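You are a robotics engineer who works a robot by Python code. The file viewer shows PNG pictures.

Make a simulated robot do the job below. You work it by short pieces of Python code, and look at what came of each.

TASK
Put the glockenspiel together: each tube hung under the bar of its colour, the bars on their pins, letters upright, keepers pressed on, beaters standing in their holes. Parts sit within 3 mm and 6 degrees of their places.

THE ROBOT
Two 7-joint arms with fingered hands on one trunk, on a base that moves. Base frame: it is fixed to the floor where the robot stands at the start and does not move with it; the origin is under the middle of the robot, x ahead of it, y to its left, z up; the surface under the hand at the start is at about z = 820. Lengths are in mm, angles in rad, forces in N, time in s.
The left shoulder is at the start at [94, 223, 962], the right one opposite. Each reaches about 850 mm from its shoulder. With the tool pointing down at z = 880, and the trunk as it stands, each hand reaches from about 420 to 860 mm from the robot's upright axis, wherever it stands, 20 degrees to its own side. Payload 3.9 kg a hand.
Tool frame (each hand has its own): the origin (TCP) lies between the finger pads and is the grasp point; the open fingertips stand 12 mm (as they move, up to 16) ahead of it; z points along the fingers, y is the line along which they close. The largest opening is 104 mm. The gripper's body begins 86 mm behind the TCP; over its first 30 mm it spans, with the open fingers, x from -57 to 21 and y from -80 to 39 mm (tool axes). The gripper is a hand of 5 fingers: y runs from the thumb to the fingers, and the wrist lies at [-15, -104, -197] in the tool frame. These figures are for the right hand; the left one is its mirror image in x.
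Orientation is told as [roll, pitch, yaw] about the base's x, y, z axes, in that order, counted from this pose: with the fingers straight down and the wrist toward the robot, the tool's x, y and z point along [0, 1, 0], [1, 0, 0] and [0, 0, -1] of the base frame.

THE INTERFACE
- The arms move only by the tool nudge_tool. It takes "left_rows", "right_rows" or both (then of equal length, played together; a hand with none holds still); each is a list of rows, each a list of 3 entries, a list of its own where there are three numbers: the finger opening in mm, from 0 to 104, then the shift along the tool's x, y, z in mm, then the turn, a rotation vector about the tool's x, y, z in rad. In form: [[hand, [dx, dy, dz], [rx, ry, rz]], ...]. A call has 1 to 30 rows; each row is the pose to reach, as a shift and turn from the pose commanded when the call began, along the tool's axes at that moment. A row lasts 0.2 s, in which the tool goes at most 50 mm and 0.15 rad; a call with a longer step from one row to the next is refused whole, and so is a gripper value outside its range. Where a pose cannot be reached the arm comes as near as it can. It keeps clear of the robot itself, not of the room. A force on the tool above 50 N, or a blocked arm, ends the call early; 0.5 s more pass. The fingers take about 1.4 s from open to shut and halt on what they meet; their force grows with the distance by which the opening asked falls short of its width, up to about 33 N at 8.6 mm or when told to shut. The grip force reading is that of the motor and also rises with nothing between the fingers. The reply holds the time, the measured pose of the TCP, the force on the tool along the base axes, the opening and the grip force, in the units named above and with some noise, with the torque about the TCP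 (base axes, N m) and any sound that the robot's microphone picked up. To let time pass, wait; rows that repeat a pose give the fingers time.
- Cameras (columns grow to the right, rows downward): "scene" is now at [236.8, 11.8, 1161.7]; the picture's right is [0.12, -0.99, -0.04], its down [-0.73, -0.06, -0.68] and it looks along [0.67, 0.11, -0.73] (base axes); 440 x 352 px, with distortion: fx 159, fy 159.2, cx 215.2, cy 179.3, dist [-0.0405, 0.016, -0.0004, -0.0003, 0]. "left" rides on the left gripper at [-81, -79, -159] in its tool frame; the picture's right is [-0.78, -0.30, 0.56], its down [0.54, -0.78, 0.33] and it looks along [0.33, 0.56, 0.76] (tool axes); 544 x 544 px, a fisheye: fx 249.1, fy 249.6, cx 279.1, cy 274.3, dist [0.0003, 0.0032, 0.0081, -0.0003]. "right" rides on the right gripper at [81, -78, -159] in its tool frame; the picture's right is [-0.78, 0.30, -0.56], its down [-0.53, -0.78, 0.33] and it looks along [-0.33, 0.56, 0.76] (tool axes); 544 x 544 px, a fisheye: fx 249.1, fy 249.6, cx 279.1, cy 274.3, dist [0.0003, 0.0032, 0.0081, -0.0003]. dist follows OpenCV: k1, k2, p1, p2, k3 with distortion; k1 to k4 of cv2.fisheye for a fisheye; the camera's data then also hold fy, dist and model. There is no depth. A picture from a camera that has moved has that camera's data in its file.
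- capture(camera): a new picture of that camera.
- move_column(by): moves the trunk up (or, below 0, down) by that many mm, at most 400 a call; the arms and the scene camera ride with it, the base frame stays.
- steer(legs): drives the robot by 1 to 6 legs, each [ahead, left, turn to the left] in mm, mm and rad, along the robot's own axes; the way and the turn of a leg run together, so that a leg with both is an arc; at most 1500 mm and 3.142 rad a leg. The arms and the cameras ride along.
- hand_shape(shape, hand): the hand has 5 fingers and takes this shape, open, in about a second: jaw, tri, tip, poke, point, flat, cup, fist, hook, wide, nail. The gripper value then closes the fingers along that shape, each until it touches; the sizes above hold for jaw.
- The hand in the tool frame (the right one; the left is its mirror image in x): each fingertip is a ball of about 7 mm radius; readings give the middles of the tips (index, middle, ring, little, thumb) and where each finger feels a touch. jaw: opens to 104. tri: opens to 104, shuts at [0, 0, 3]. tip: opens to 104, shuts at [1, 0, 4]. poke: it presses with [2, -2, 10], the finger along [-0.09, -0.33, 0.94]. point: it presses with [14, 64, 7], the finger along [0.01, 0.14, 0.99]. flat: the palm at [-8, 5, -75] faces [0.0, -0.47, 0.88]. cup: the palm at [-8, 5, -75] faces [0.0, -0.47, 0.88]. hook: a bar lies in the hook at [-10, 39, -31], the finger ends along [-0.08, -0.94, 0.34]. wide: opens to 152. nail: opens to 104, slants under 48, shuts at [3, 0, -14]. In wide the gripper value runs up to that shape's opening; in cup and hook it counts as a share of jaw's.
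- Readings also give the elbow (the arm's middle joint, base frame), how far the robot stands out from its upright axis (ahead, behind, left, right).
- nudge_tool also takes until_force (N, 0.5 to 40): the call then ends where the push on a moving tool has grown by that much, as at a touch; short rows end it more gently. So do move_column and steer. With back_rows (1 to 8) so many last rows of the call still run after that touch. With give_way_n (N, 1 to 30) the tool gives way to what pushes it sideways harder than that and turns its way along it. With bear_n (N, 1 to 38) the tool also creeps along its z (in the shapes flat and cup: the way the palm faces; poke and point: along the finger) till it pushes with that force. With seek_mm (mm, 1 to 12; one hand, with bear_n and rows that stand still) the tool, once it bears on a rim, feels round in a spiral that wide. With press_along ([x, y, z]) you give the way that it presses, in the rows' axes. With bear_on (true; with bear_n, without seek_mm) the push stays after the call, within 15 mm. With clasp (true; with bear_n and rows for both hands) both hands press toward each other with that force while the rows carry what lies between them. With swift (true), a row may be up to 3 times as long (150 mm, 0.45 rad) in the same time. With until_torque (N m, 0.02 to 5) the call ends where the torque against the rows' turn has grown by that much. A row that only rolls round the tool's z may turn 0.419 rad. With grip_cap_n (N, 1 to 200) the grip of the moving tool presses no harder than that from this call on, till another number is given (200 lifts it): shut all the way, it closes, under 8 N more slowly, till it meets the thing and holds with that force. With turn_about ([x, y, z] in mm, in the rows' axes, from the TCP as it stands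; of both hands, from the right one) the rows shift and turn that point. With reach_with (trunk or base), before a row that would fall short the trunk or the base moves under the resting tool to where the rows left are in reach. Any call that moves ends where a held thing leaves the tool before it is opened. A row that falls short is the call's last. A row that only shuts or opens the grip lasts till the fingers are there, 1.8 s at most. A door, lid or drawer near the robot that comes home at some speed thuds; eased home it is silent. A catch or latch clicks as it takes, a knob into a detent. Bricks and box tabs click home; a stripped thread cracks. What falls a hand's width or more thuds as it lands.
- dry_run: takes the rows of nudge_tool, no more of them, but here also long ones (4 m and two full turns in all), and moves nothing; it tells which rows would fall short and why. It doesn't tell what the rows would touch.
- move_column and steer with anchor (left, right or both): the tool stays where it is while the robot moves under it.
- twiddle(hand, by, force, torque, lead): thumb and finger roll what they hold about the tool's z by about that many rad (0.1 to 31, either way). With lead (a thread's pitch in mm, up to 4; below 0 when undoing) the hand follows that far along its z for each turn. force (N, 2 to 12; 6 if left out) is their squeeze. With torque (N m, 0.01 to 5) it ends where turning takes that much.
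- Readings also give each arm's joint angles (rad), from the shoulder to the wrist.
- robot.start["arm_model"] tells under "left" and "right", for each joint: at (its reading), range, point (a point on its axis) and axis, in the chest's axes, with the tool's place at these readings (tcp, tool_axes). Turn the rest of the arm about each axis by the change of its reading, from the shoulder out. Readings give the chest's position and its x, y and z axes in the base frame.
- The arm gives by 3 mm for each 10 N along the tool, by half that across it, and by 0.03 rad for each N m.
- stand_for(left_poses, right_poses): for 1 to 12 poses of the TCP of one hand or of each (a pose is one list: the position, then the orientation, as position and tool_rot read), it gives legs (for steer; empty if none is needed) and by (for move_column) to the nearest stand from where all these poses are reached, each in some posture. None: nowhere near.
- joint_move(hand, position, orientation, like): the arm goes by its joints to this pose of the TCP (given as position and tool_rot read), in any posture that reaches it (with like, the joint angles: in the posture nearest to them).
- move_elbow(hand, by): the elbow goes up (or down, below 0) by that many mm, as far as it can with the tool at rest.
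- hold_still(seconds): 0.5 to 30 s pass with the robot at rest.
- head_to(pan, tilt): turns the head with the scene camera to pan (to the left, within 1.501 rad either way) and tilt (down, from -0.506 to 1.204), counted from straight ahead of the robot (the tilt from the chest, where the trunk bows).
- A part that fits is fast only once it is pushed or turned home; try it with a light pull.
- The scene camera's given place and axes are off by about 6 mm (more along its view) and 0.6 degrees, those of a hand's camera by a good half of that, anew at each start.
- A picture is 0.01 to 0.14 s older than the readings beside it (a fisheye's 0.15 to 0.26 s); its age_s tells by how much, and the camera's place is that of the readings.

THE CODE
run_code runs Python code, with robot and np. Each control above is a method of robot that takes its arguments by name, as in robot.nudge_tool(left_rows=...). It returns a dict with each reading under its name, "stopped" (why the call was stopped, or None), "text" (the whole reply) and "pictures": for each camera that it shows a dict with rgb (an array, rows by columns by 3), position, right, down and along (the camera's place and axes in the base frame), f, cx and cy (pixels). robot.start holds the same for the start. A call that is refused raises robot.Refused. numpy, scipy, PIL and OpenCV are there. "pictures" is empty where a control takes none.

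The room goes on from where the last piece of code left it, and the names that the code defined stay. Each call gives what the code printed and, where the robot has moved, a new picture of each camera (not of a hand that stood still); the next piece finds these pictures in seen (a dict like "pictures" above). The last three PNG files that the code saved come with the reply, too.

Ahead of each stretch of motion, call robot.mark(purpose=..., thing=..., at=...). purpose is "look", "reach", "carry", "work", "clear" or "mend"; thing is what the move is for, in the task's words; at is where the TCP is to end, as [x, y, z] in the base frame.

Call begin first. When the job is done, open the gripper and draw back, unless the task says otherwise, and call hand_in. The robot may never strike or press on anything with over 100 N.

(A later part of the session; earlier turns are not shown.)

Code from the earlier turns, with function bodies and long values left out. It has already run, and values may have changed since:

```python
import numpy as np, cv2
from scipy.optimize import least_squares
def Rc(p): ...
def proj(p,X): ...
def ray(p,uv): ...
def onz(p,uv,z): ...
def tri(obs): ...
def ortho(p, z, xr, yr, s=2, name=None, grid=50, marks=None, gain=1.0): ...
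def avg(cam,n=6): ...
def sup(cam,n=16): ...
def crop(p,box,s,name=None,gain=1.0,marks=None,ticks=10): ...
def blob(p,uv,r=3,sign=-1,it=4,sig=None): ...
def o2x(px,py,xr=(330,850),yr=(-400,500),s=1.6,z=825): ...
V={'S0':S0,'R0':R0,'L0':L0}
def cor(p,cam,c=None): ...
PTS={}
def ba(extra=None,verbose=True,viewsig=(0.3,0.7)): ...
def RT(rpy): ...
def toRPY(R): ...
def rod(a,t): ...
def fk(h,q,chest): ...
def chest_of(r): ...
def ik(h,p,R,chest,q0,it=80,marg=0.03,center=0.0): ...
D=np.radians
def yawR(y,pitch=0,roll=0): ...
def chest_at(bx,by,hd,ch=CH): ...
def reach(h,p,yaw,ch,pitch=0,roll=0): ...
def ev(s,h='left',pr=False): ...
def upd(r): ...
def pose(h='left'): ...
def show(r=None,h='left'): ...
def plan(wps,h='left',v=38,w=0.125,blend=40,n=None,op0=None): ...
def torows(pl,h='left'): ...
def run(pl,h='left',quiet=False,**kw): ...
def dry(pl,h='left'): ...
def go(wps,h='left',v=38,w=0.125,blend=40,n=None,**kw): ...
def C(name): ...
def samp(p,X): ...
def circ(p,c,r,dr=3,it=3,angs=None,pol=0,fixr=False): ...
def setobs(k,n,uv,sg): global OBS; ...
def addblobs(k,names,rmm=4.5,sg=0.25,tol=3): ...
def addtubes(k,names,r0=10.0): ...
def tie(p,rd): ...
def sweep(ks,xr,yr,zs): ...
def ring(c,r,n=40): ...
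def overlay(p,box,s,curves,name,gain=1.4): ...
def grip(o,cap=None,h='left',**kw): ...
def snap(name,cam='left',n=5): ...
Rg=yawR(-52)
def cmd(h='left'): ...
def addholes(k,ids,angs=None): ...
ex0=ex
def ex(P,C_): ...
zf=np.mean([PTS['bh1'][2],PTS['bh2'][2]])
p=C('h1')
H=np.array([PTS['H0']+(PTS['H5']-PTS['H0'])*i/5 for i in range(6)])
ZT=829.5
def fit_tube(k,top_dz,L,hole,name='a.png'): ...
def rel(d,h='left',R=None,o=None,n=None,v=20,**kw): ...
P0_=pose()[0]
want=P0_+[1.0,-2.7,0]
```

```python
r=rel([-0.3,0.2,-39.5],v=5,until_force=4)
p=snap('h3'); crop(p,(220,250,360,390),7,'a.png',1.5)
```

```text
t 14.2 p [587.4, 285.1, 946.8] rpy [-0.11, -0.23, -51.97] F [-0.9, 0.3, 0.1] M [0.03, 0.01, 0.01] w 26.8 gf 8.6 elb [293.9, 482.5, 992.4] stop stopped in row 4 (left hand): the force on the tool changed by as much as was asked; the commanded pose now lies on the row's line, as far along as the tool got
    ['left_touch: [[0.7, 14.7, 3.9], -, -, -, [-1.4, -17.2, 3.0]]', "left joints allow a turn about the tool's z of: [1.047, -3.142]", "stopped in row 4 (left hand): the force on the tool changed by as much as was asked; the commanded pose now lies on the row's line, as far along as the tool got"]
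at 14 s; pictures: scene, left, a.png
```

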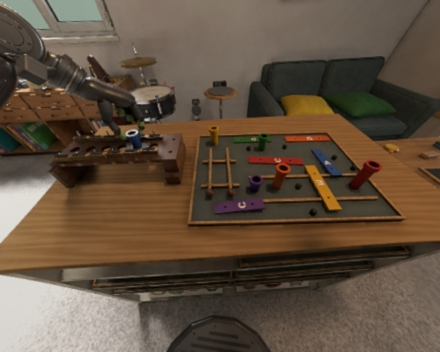

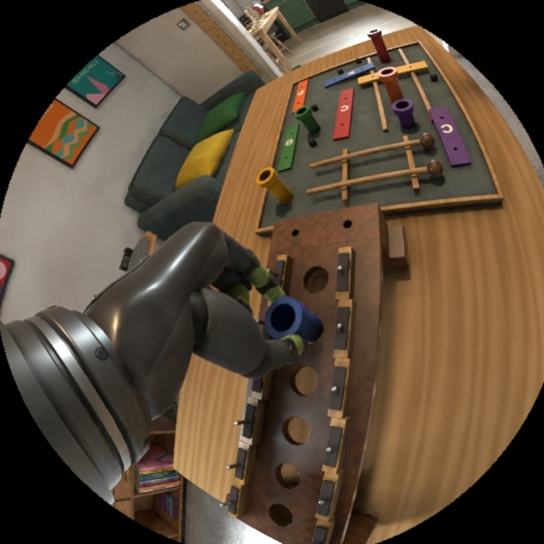

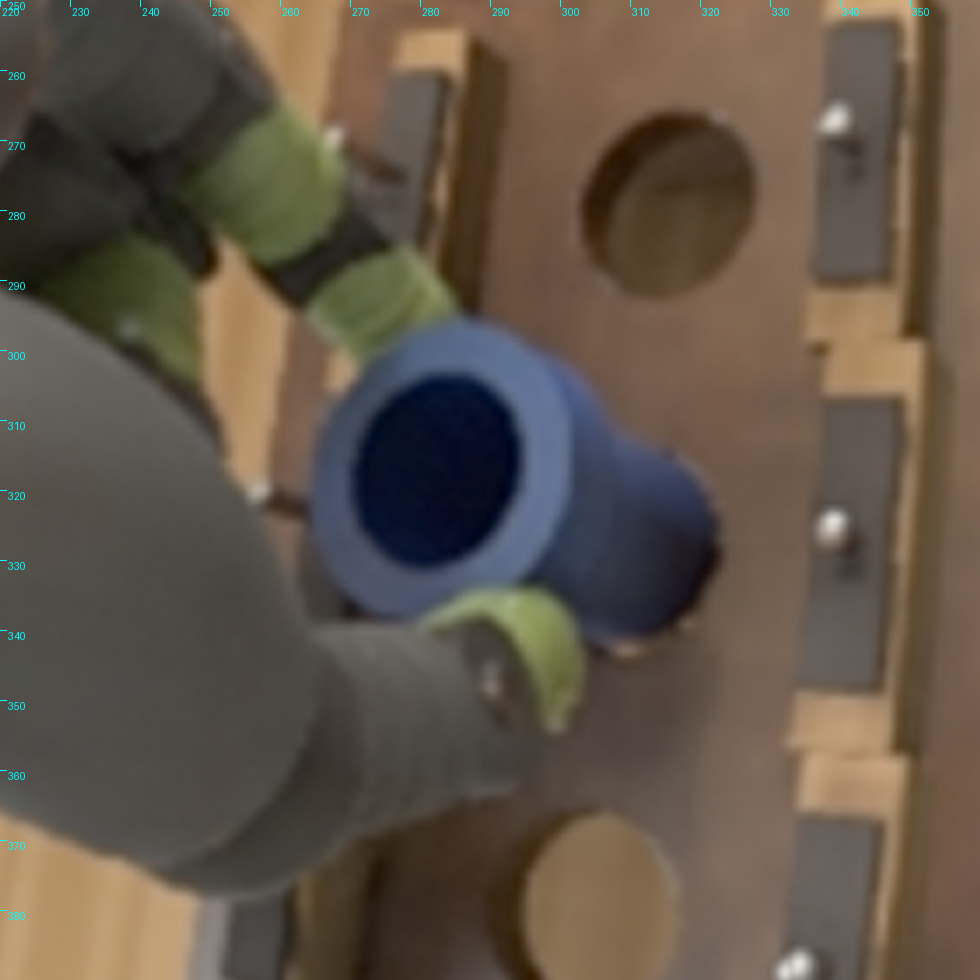

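```python
def holes_in(k,ids):
    p=C(k); ds=[]
    for i in ids:
        c,rr,e=circ(p,H[i],13.2,dr=1.8); ds.append(c-H[i]); print(k,i,np.round((c-H[i])[:2],2).tolist(),round(rr,2),round(e,2))
    return np.mean(ds,0)
np.set_printoptions(precision=2)
for k in ['h1','h2','h3']:
    d=holes_in(k,[3,5]); ct,cb=fit_tube(k,1.4,46.6,H[4]+d)
crop(C('h3'),(290,300,335,350),20,'b.png',1.8)
```

```text
h1 3 [-0.34, -0.22] 13.45 0.23
h1 5 [-0.15, 0.12] 13.27 0.18
top [585.24 289.83 962.69] 10.85 0.12 bot [586.   289.62 916.09] 13.14 0.15 hole [586.43 286.83 903.59] d [  0.43  -2.8  -12.51]
h2 3 [0.7, -0.11] 13.73 0.25
h2 5 [0.7, -0.56] 13.4 0.25
top [586.34 286.73 954.29] 10.84 0.08 bot [587.45 286.63 907.69] 13.36 0.22 hole [587.37 286.55 903.59] d [-0.08 -0.08 -4.11]
h3 3 [-1.61, 1.03] 13.64 0.18
h3 5 [-1.63, 1.26] 13.31 0.15
top [586.   286.73 948.19] 10.94 0.11 bot [586.5  287.78 901.59] 13.04 0.4 hole [585.05 288.02 903.59] d [-1.45  0.24  1.99]
at 14 s; pictures: a.png, b.png
```

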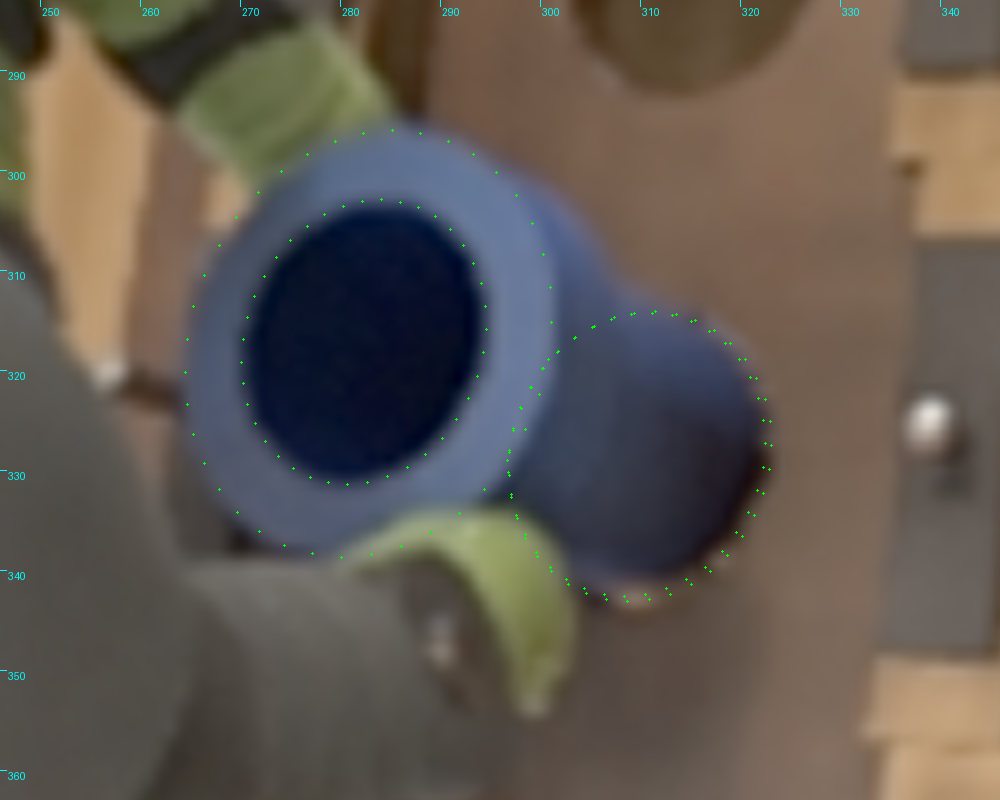

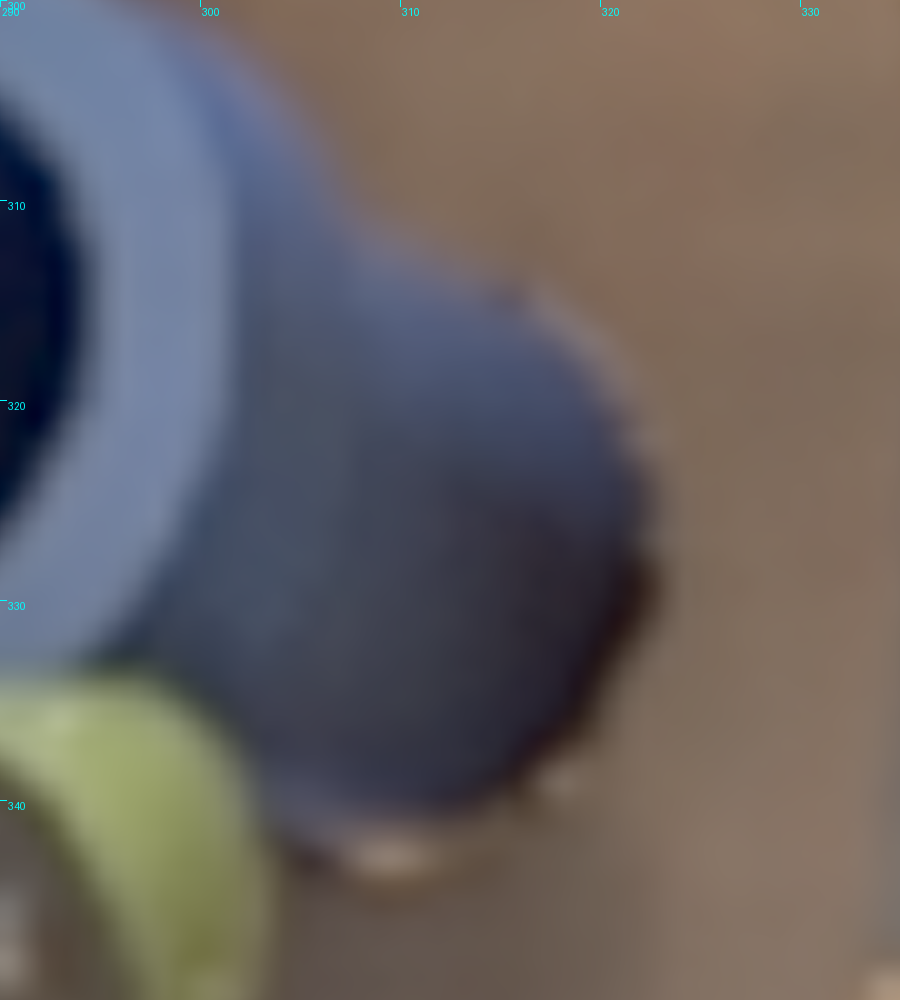

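```python
c,Rc_=cmd()
r=go([(c+[-0.8,1.1,0],Rg,0),(c+[-0.8,1.1,-3],Rg,0),(c+[-0.8,1.1,-34],Rg,0)],v=4,blend=0.01,until_force=5)
p=snap('h4'); crop(p,(220,250,360,390),7,'a.png',1.5); holes_in('h4',[3,5])
```

```text
t 16.8 p [587.5, 284.6, 915.2] rpy [0.0, -0.06, -51.97] F [0.1, -0.8, 4.1] M [-0.05, -0.06, 0.02] w 26.9 gf 8.0 elb [288.8, 490.0, 979.1] stop None
    ['left_touch: [[-0.2, 16.1, 7.2], -, -, -, [-0.4, -16.7, 3.2]]', "left joints allow a turn about the tool's z of: [1.222, -3.316]"]
h4 3 [-1.08, -0.96] 13.38 0.21
h4 5 [-0.93, -0.48] 13.21 0.15
at 17 s; pictures: scene, left, a.png
```

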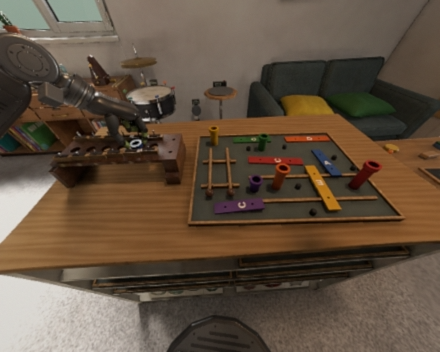

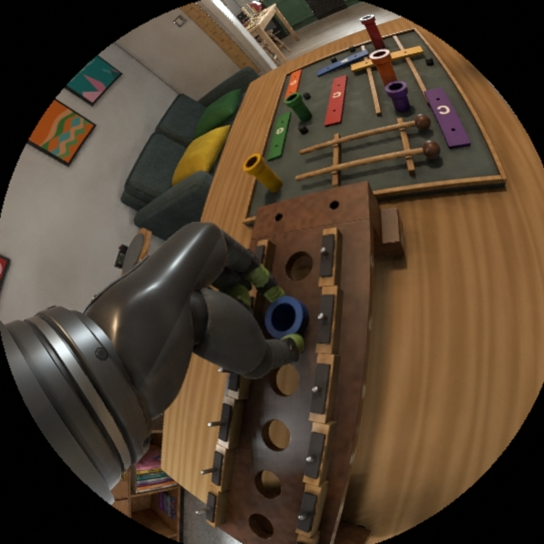

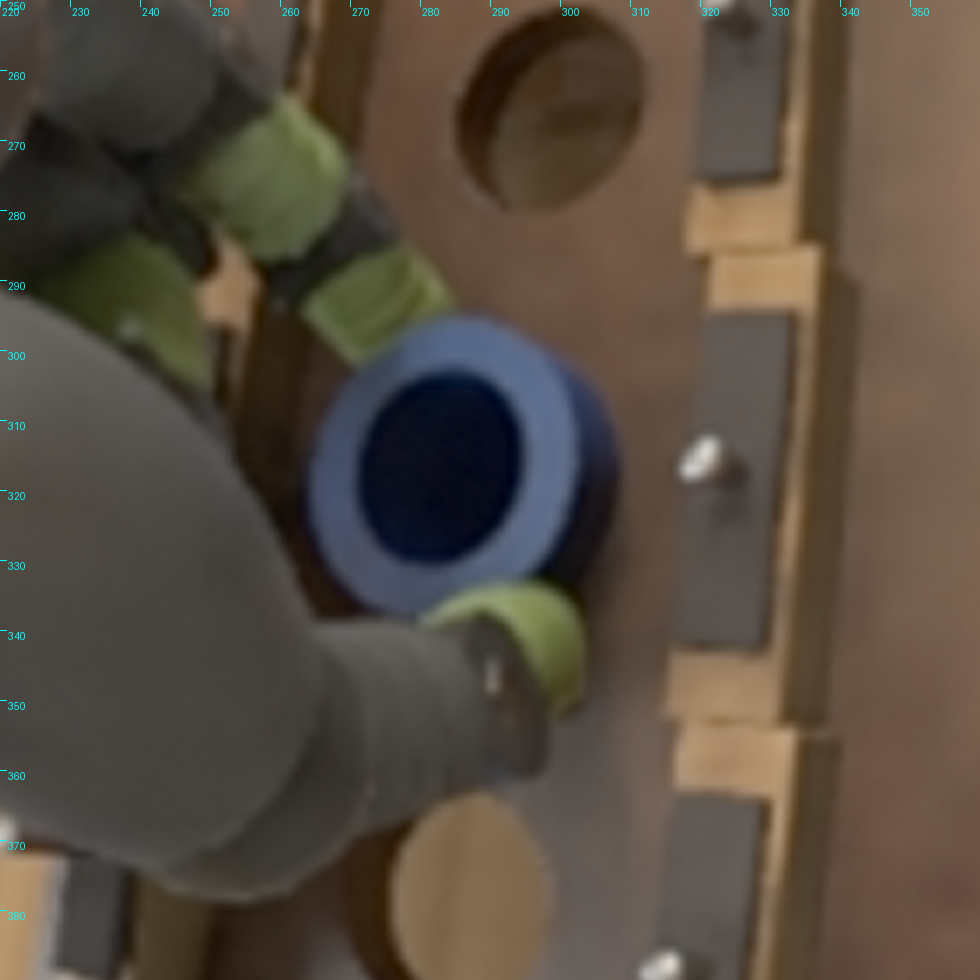

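```python
def release(o,d=(0,0,0),h='left',**kw):
    c,R=cmd(h); return run([(c+np.array(d,float),R,o)],h,**kw)
robot.mark(purpose='clear',thing='blue tube',at=[587,285,965])
release(39,(0,0,1.5))
def pick_tube(n,label,via,yaw=-52):
    R=yawR(yaw); tp=PTS[n]+[0,0,-0.8]-R@np.array([-0.5,-0.7,0])
    robot.mark(purpose='reach',thing=label,at=tp.round().tolist())
    pl=plan(via+[(tp+[0,0,45],R,47),(tp,R,45)],blend=30); d=dry(pl)
    if 'every row' not in d['text']: return
    r=run(pl); print('err',pose()[0]-tp)
    p=snap('pre_'+n); c,rr,e=circ(p,PTS[n],10.7,dr=3.5,pol=1); print('tube seen',c,rr,'in tool',pose()[1].T@(c-pose()[0]))
    crop(p,(220,250,360,390),6,'a.png',1.5)
c=cmd()[0]
pick_tube('Torg','orange tube',[(c+[0,0,62],Rg,39),((565,150,985),Rg,47)])
```

```text
t 17.4 p [585.1, 285.3, 914.7] rpy [0.0, 0.06, -51.97] F [-1.0, 0.2, 3.4] M [-0.03, 0.01, 0.0] w 30.1 gf 0.2 elb [288.8, 490.0, 979.1] stop None
    ['left_touch: [[-1.5, 20.6, 9.5], -, -, -, [-2.1, -24.3, 9.2]]', "left joints allow a turn about the tool's z of: [1.047, -3.316]"]
dry: every row is in reach
left fingertips at the last pose, as now bent (base frame): [[546.0, -130.0, 896.0], [538.0, -107.0, 959.0], [551.0, -96.0, 966.0], [559.0, -87.0, 971.0], [518.0, -95.0, 897.0]]
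t 21.8 p [533.8, -114.9, 899.5] rpy [0.11, 0.29, -51.97] F [0.5, 0.3, 0.1] M [0.02, 0.0, 0.03] w 46.2 gf 0.1 elb [412.2, 264.6, 1027.1] stop None
    ["left joints allow a turn about the tool's z of: [1.571, -1.745]"]
err [ 0.4  -0.92 -0.83]
tube seen [ 533.54 -111.57  901.13] 10.96911199526684 in tool [ 1.85 -2.79 -1.61]
at 22 s; pictures: scene, left, a.png
```

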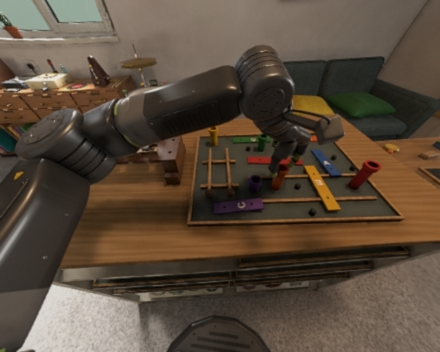

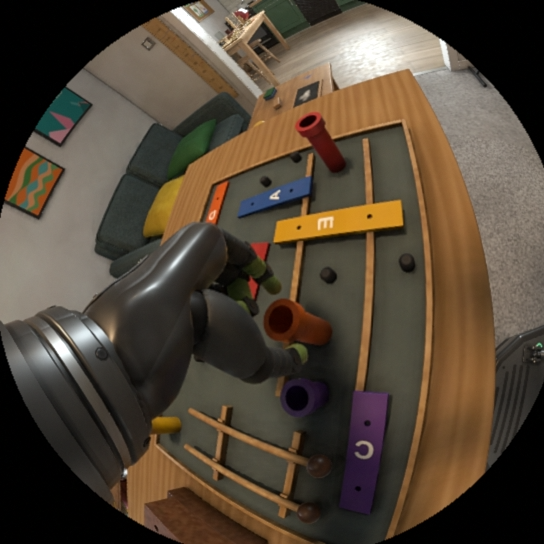

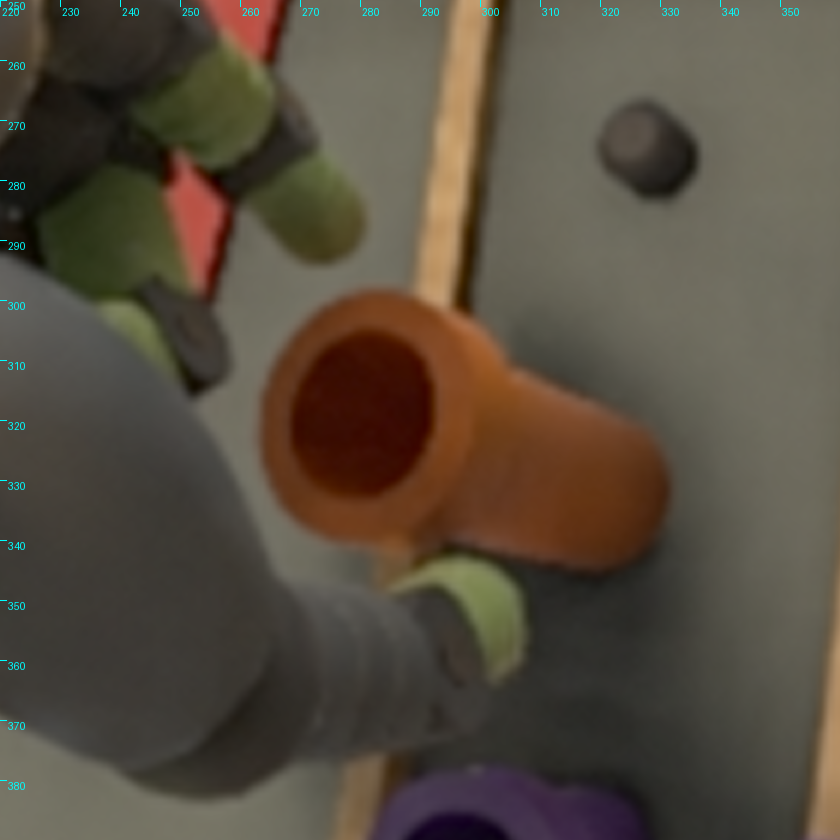

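```python
def close_at(dt=(0,0,0),o1=40,cap=8,h='left'):
    c,R=cmd(h); t=c+R@np.array(dt,float)
    r=run([(t,R,o1),(t,R,0)],h,grip_cap_n=cap); return r
def carry_tube(n,label,i,via,yaw=-52,gap=6):
    P,R=pose(); top_dz=PTS[n][2]-P[2]; L=PTS[n][2]-ZT
    p=snap('g_'+n); ct,cb=fit_tube('g_'+n,top_dz,L,H[i],'b.png')
    off=R.T@((ct+cb)/2+[0,0,L/2]-P); R2=yawR(yaw)
    tgt=H[i]+[0,0,L+gap+0.7]-R2@off
    robot.mark(purpose='carry',thing=label,at=(H[i]+[0,0,11]).round().tolist())
    c0,Rc0=cmd(); zc=962+L-top_dz
    wp=[(c0+[0,0,70],Rc0,0)]+[((v[0],v[1],zc),R2,0) for v in via]+[((tgt[0],tgt[1],zc),R2,0),(tgt+[0,0,4],R2,0)]
    pl=plan(wp,blend=25)+[(tgt+[0,0,1],R2,0),(tgt,R2,0)]; d=dry(pl)
    if 'every row' not in d['text']: return
    r=run(pl); print('err',pose()[0]-tgt)
    TB.update(n=n,top_dz=top_dz,L=L,i=i)
    return look_tube()
TB={}
def look_tube(ids=None):
    k='o_'+TB['n']; i=TB['i']; snap(k)
    ids=ids or [j for j in range(6) if j not in FULL and j!=i and abs(j-i)<=2] 
    d=holes_in(k,ids) if ids else np.zeros(3)
    ct,cb=fit_tube(k,TB['top_dz'],TB['L'],H[i]+d); TB['d']=H[i]+d-cb; TB['ct']=ct; TB['cb']=cb; return TB['d']
FULL={4}
r=close_at((1.3,-1.5,-0.5))
carry_tube('Torg','orange tube',1,[(545,150)])
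```

```text
t 23.5 p [532.5, -113.1, 899.3] rpy [0.11, 0.29, -51.97] F [-0.9, 0.3, 0.0] M [-0.02, -0.02, 0.02] w 29.1 gf 7.4 elb [412.9, 265.3, 1026.4] stop None
    ['left_touch: [[-1.3, 17.1, 4.2], -, -, -, [-2.3, -16.7, 3.6]]', "left joints allow a turn about the tool's z of: [1.571, -1.745]"]
top [ 531.03 -113.51  901.14] 10.9 0.12 bot [ 531.44 -112.78  829.51] 12.75 0.14 hole [567.48 426.57 903.61] d [ 36.04 539.36  74.1 ]
dry: every row is in reach
left fingertips at the last pose, as now bent (base frame): [[582.0, 410.0, 976.0], [573.0, 435.0, 1032.0], [584.0, 447.0, 1040.0], [592.0, 454.0, 1046.0], [556.0, 443.0, 977.0]]
t 28.7 p [569.2, 426.1, 980.8] rpy [0.0, 0.23, -51.97] F [-0.2, 0.5, -0.4] M [0.01, 0.0, -0.02] w 28.4 gf 8.0 elb [268.7, 499.3, 1001.7] stop None
    ['left_touch: [[-1.5, 16.8, 3.8], -, -, -, [-1.2, -16.0, 3.3]]', "left joints allow a turn about the tool's z of: [0.524, -2.967]"]
err [ 0.45 -0.51  0.7 ]
o_Torg 0 [0.05, -1.35] 13.38 0.16
o_Torg 2 [-0.18, -1.81] 13.39 0.11
o_Torg 3 [-0.35, -2.14] 13.46 0.13
top [568.38 425.8  982.64] 10.82 0.12 bot [568.95 426.53 911.01] 13.24 0.22 hole [567.32 424.81 903.61] d [-1.63 -1.72 -7.4 ]
at 29 s; pictures: scene, left, b.png, a.png
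```

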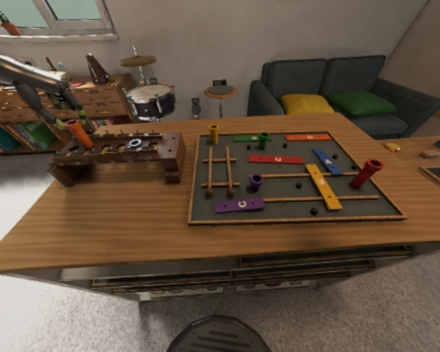

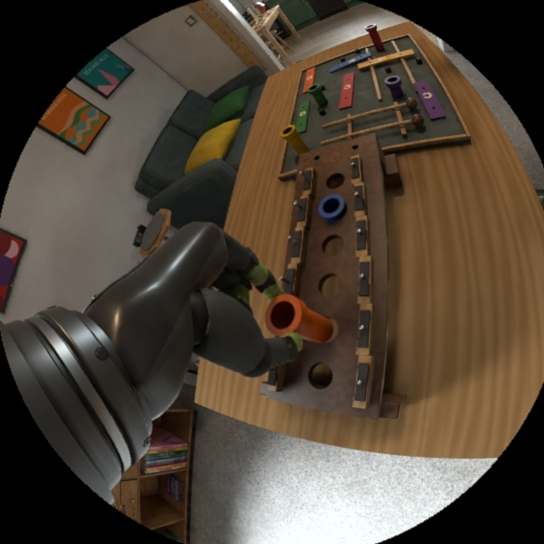

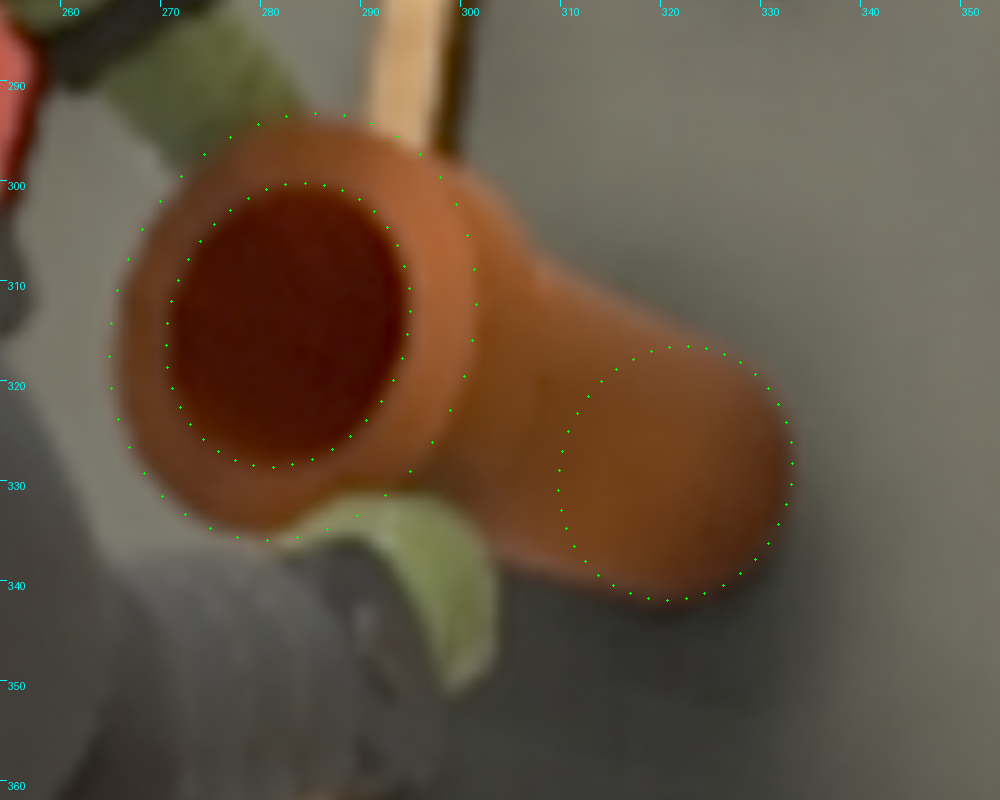

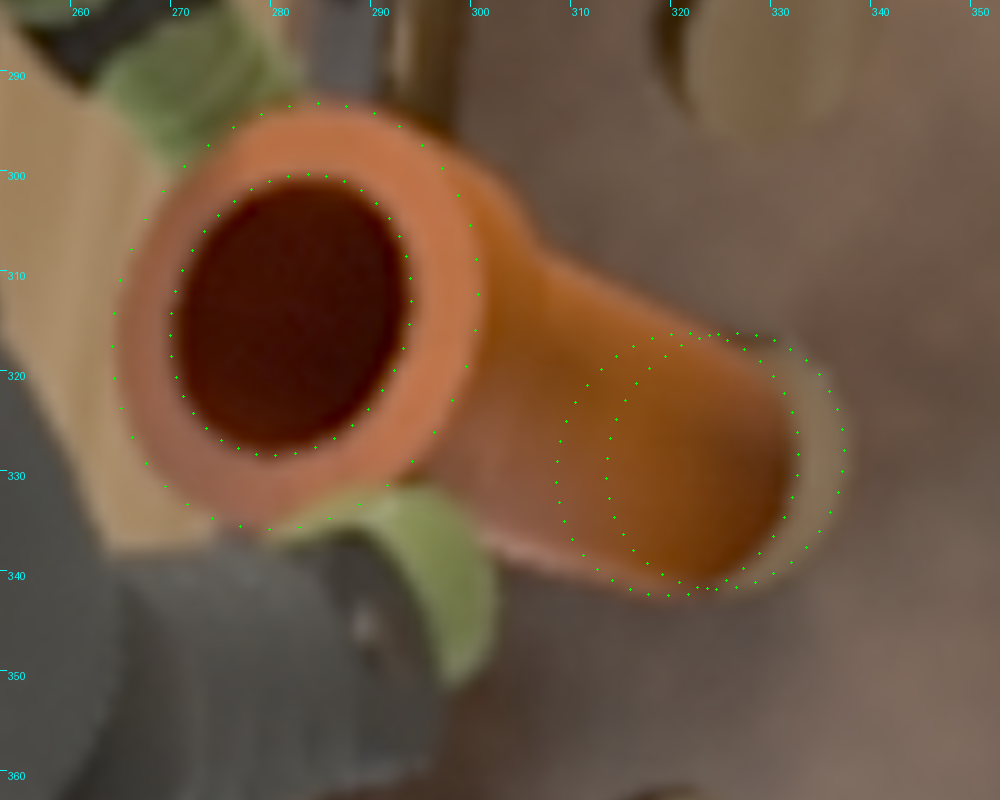

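```python
def insert(d,zend=916.0,pre=3.0,uf=4.5):
    c,R=cmd(); P=pose()[0]; a=c+[d[0],d[1],min(0,d[2]+pre)]; zc=zend+(c[2]-P[2])
    pl=[((c+a)/2+[d[0]/4,d[1]/4,0],R,0),(a,R,0),(a+[0,0,-2.5],R,0),(a+[0,0,-5.5],R,0)]
    z=pl[-1][0][2]; n=int(np.ceil((z-zc)/5))
    pl+=[(np.array([a[0],a[1],z+(zc-z)*(j+1)/n]),R,0) for j in range(n)]
    r=run(pl,until_force=uf); p=snap('ins'); crop(p,(220,250,360,390),6,'a.png',1.5); return r
r=insert([-1.3,-1.6,-7.4])
```

```text
t 30.4 p [568.1, 425.0, 970.8] rpy [-0.06, 0.17, -52.08] F [0.4, -0.3, -0.7] M [0.0, -0.02, 0.02] w 29.3 gf 7.9 elb [265.6, 500.6, 999.1] stop stopped in row 6 (left hand): the force on the tool changed by as much as was asked; the commanded pose now lies on the row's line, as far along as the tool got
    ['left_touch: [[-1.4, 16.5, 3.4], -, -, -, [-0.5, -15.9, 3.3]]', "left joints allow a turn about the tool's z of: [0.524, -2.967]", "stopped in row 6 (left hand): the force on the tool changed by as much as was asked; the commanded pose now lies on the row's line, as far along as the tool got"]
at 30 s; pictures: scene, left, a.png
```

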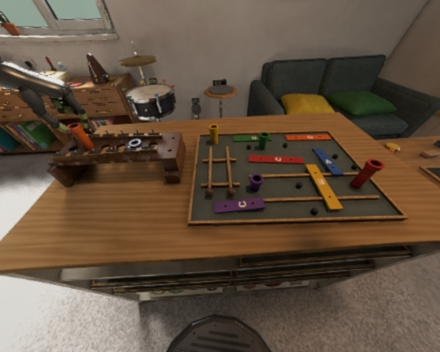

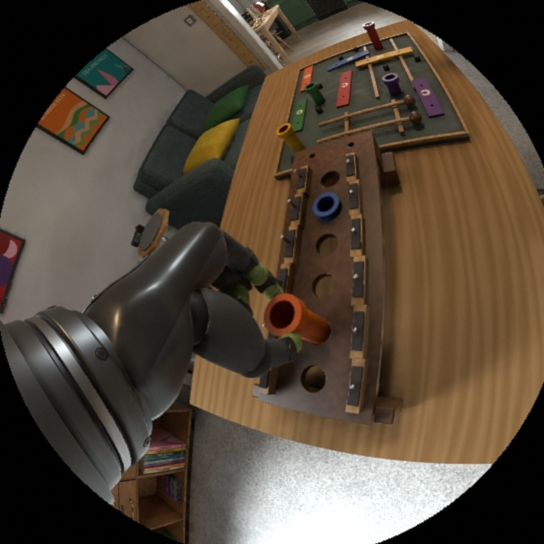

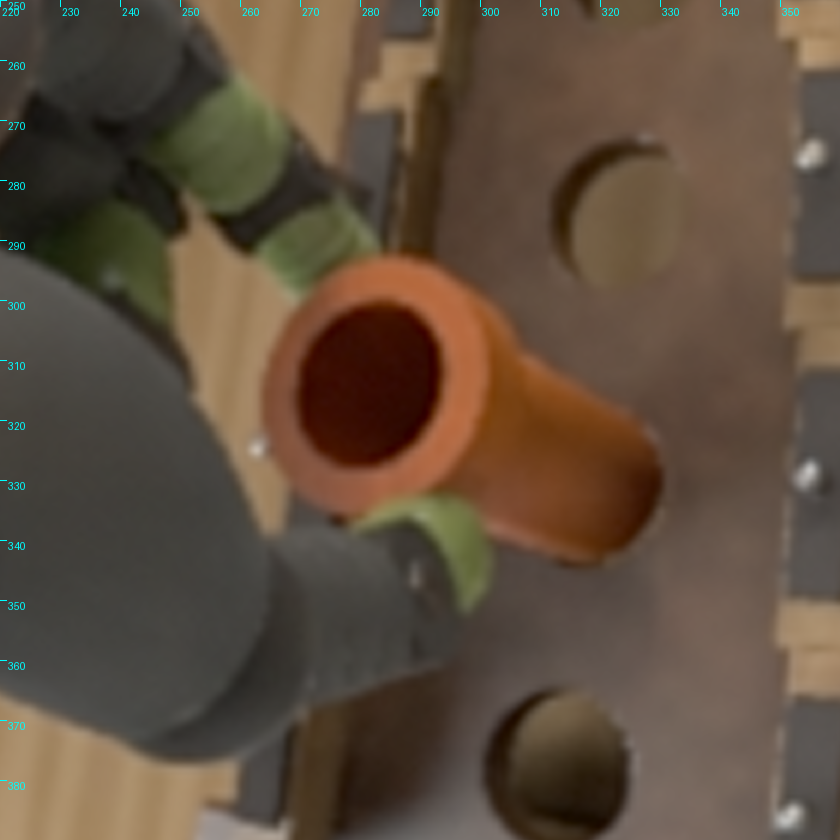

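```python
def down_to(z,uf=4.5,d=(0,0),v=5):
    c,R=cmd(); P=pose()[0]
    r=go([(c+[d[0],d[1],z-P[2]],R,0)],v=v,until_force=uf); p=snap('ins'); crop(p,(220,250,360,390),6,'a.png',1.5); return r
r=down_to(915.5)
```

```text
t 31.6 p [566.8, 423.3, 968.9] rpy [0.0, 0.11, -52.08] F [-0.8, -0.2, -0.2] M [0.0, -0.03, 0.0] w 21.8 gf 5.7 elb [265.5, 501.9, 994.8] stop stopped in row 4 (left hand): the force on the tool changed by as much as was asked; the commanded pose now lies on the row's line, as far along as the tool got
    ["left joints allow a turn about the tool's z of: [0.524, -2.967]", "stopped in row 4 (left hand): the force on the tool changed by as much as was asked; the commanded pose now lies on the row's line, as far along as the tool got"]
at 32 s; pictures: scene, left, a.png
```

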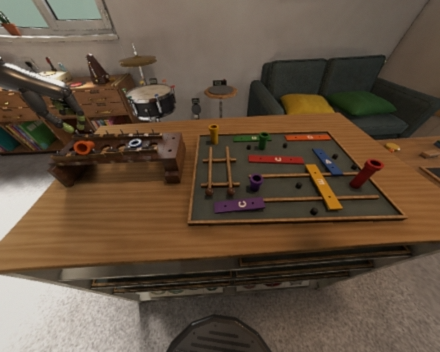

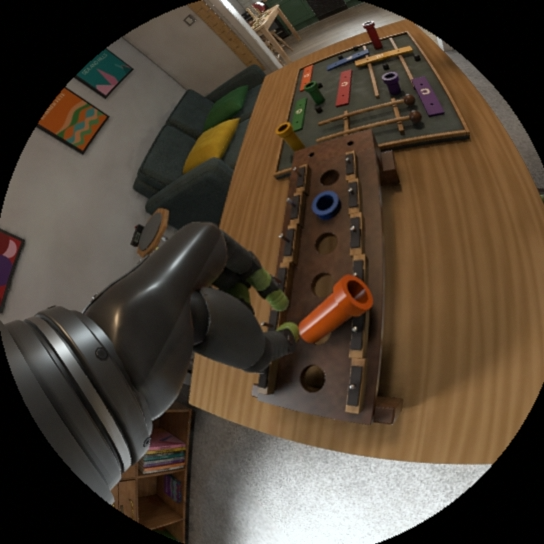

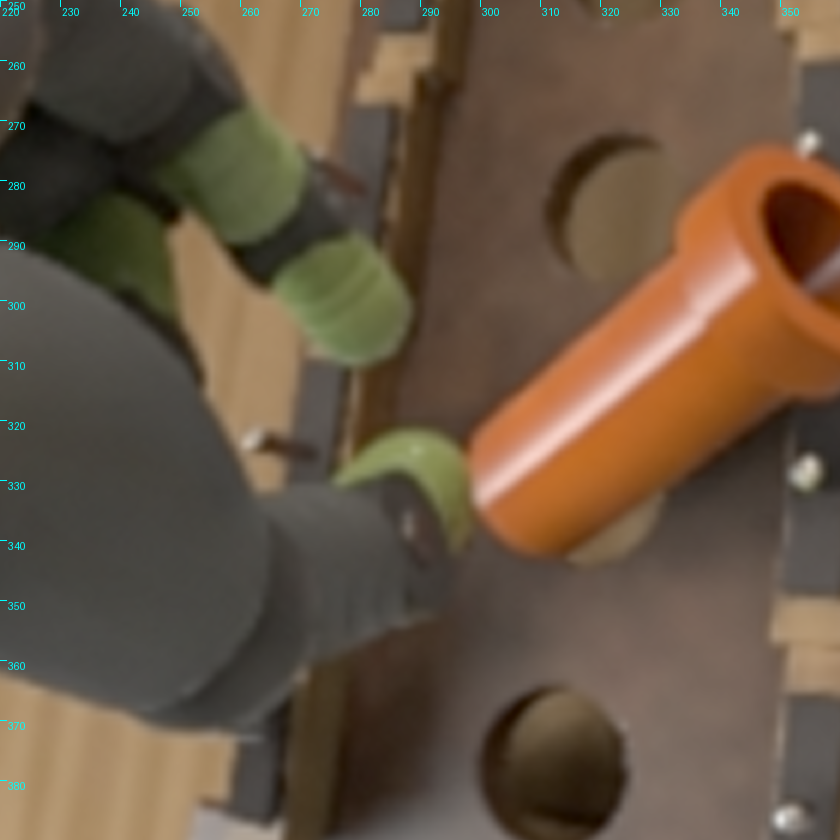

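```python
robot.mark(purpose='mend',thing='orange tube',at=pose()[0].tolist())
r=upd(robot.hold_still(seconds=1.0)); show(r)
p=snap('m1'); crop(p,(230,200,420,430),5,'a.png',1.5)
s=snap('ms','scene'); crop(s,(30,110,200,230),8,'b.png',1.5)
```

```text
t 32.7 p [567.3, 423.3, 969.2] rpy [0.0, 0.11, -52.08] F [-0.6, 0.8, 0.3] M [-0.01, 0.0, 0.01] w 0.1 gf 7.9 elb [265.5, 501.9, 994.8] stop None
    ['left_mean force: [0.08, -0.09, 0.07]']
at 33 s; pictures: scene, left, a.png, b.png
```

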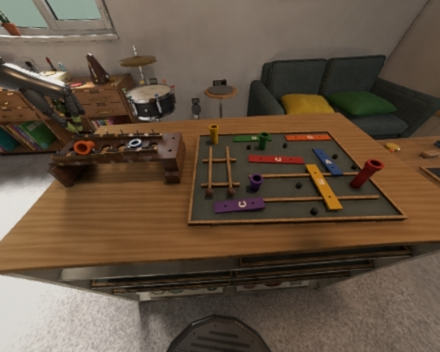

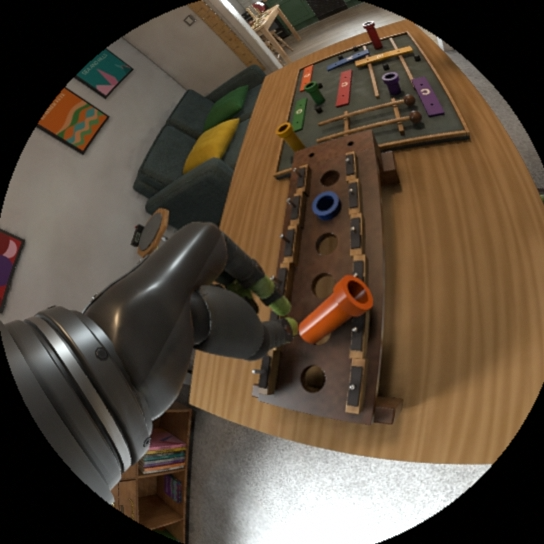

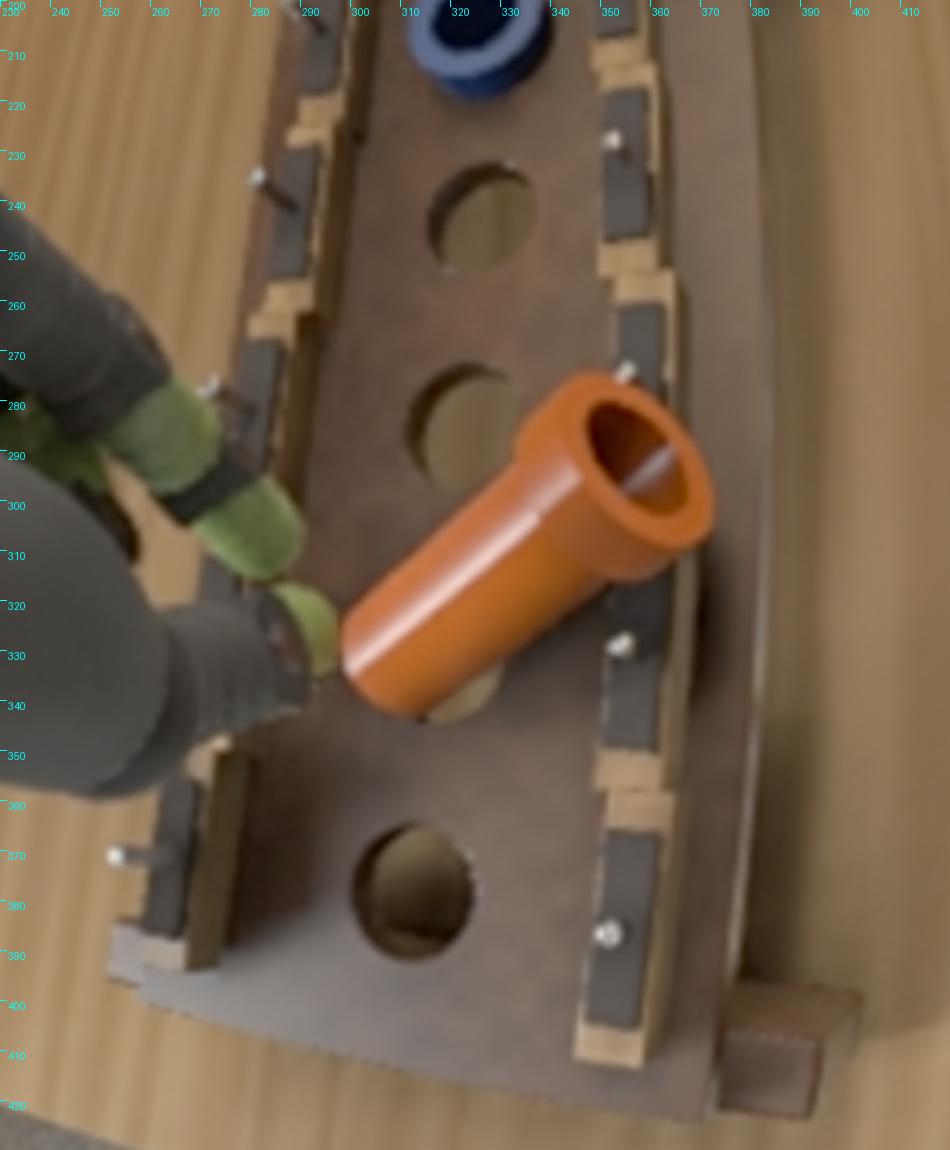

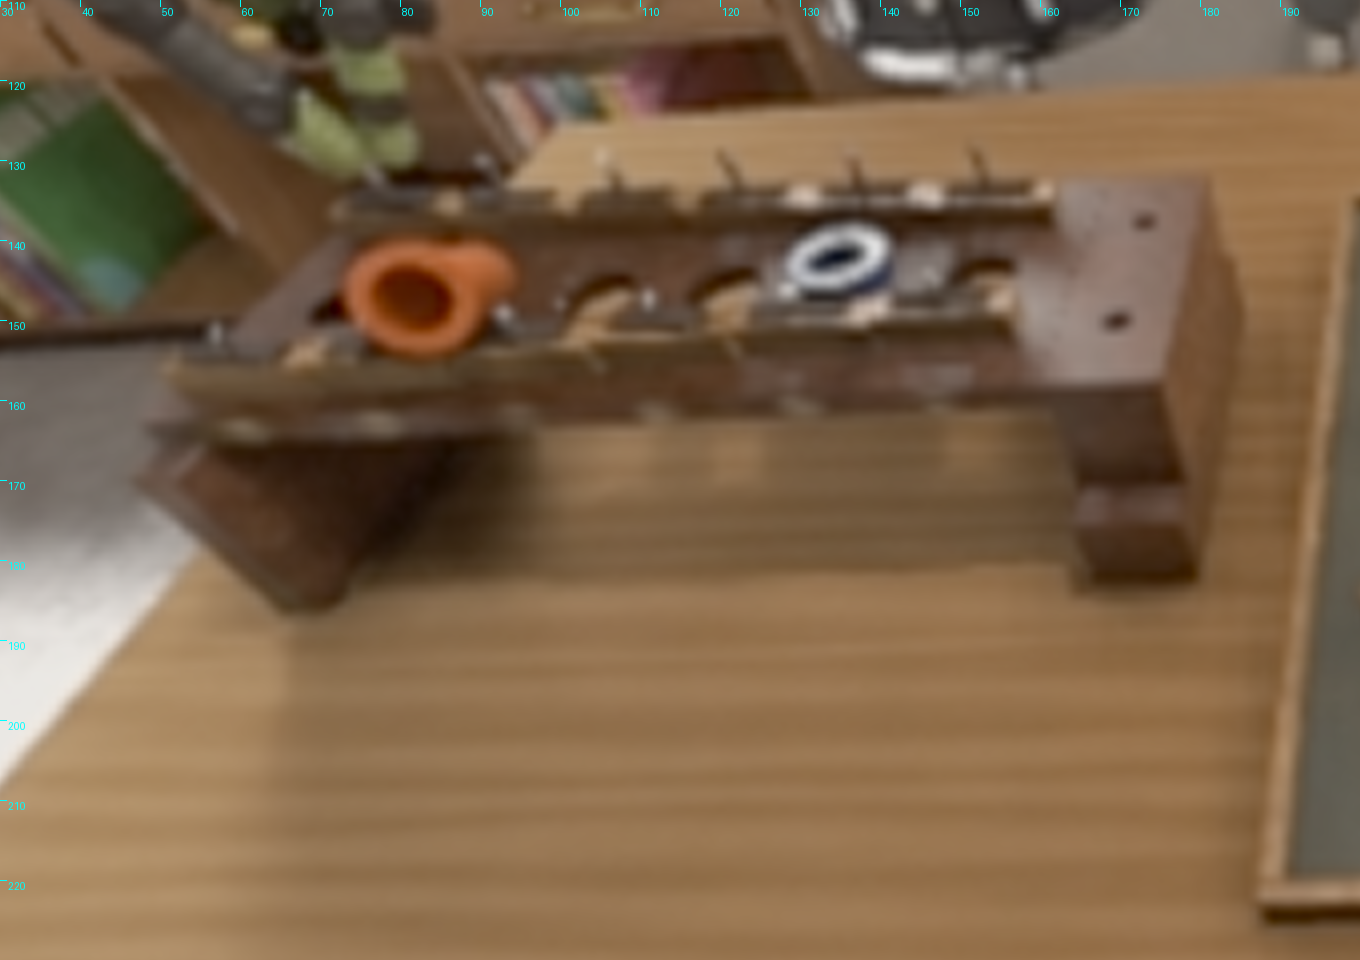

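```python
ang=np.arctan2(H[5,0]-H[0,0],H[0,1]-H[5,1]); FU=np.array([np.cos(ang),np.sin(ang),0]); FW=np.array([np.sin(ang),-np.cos(ang),0]); print(np.degrees(ang))
# pin tips: bright blobs in several views
def shifted(k,ids):
    d=holes_in(k,ids); q=dict(C(k)); q['position']=q['position']-d; return q
pm=shifted('m1',[0,3,5]); ph1=shifted('h1',[1,2,3,5]); ph4=shifted('h4',[1,2,3,5]); po=shifted('o_Torg',[0,2,3])
SP=[95.0,89.3,83.9,77.8,72.2,66.4]
for i in range(6):
    for sgn,z in [(-1,938),(1,946)]:
        X=H[i]+sgn*FU*SP[i]/2; X[2]=z; ob=[]
        for q in [pm,ph1,ph4,po,C('L1'),C('L0'),C('L2b')]:
            uv=proj(q,X); u2=blob(q,uv,4.5,sign=1,it=5); g=q['rgb'][int(round(min(max(u2[1],0),543))),int(round(min(max(u2[0],0),543)))]
            if np.linalg.norm(u2-uv)<4 and g.min()>110 and g.min()>0.8*g.max(): ob.append((q,u2))
        if len(ob)>=3:
            Xp,e=tri(ob); print(i,sgn,len(ob),'u %.1f w %.1f z %.1f'%((Xp-H[i])@FU,(Xp-H[i])@FW,Xp[2]),np.abs(e).max())
def frame_of(a):
    a=a/np.linalg.norm(a); e1=np.cross(a,[0,0,1.]); e1/=np.linalg.norm(e1); return e1,np.cross(a,e1)
def ring3(c,a,r,n=48):
    e1,e2=frame_of(a); t=np.linspace(0,2*np.pi,n,endpoint=False); return c+r*(np.outer(np.cos(t),e1)+np.outer(np.sin(t),e2))
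sm=C('ms')
top=tri([(pm,np.array([357.7,292.3])),(sm,np.array([81.3,146.8]))]); print(top)
L=71.6
# silhouette points picked in the hand picture
pin=np.array([[347.2,286],[352,280.2],[360,283],[367.3,296],[364.5,303.5],[356,300.5],[349.5,292.5]])
pout=np.array([[343,283],[350,274.8],[360,277.3],[368.5,287],[372.8,299],[367,309.2],[357,306.5],[346.5,295]])
pbot=np.array([[298.3,327.5],[298.8,333.5],[303,339.5],[310,343.3]])
def rd_(q,uv,X): return np.array([np.min(np.linalg.norm(proj(q,X)-u,axis=1)) for u in uv])
def f(x):
    c=x[:3]; a=np.array([np.sin(x[3])*np.cos(x[4]),np.sin(x[3])*np.sin(x[4]),np.cos(x[3])]); b=c-a*L
    return np.concatenate([rd_(pm,pin,ring3(c,a,10.8,720)),rd_(pm,pout,ring3(c,a,16.4,720)),rd_(pm,pbot,ring3(b,a,12.8,720)),(proj(sm,c)-[81.3,146.8])*0.7])
s=least_squares(f,[*top[0],D(55),D(210)],diff_step=1e-4); x=s.x; TC=x[:3]; TA=np.array([np.sin(x[3])*np.cos(x[4]),np.sin(x[3])*np.sin(x[4]),np.cos(x[3])])
print(TC,np.degrees(x[3:]),TC-TA*L,np.abs(s.fun).max())
cv=[ring3(TC,TA,10.8),ring3(TC,TA,16.4),ring3(TC-TA*11,TA,16.4),ring3(TC-TA*L,TA,12.8),ring(H[1],13.3)]
overlay(pm,(280,255,390,360),9,cv,'a.png');overlay(sm,(60,125,110,165),18,cv,'b.png')
```

```text
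7.821949965536741
m1 0 [0.08, -0.67] 13.25 0.15
m1 3 [-0.43, -1.01] 13.32 0.17
m1 5 [-0.38, -1.42] 13.31 0.28
h1 1 [0.07, -0.08] 13.26 0.17
h1 2 [-0.12, 0.16] 13.4 0.22
h1 3 [-0.34, -0.22] 13.45 0.23
h1 5 [-0.15, 0.12] 13.27 0.18
h4 1 [-0.66, -1.99] 13.15 0.14
h4 2 [-0.72, -1.4] 13.44 0.16
h4 3 [-1.08, -0.96] 13.38 0.21
h4 5 [-0.93, -0.48] 13.21 0.15
o_Torg 0 [0.05, -1.35] 13.38 0.16
o_Torg 2 [-0.18, -1.81] 13.39 0.11
o_Torg 3 [-0.35, -2.14] 13.46 0.13
0 -1 3 u -50.1 w 1.3 z 944.3 2.2
(array([523.23, 392.9 , 938.69]), [array([-0.4, -0.3]), array([-0.1,  0.1])])
[521.82 392.84 940.67] [ 63.22 214.61] [574.43 429.15 908.41] 1.2869795017050398
at 33 s; pictures: a.png, b.png
```

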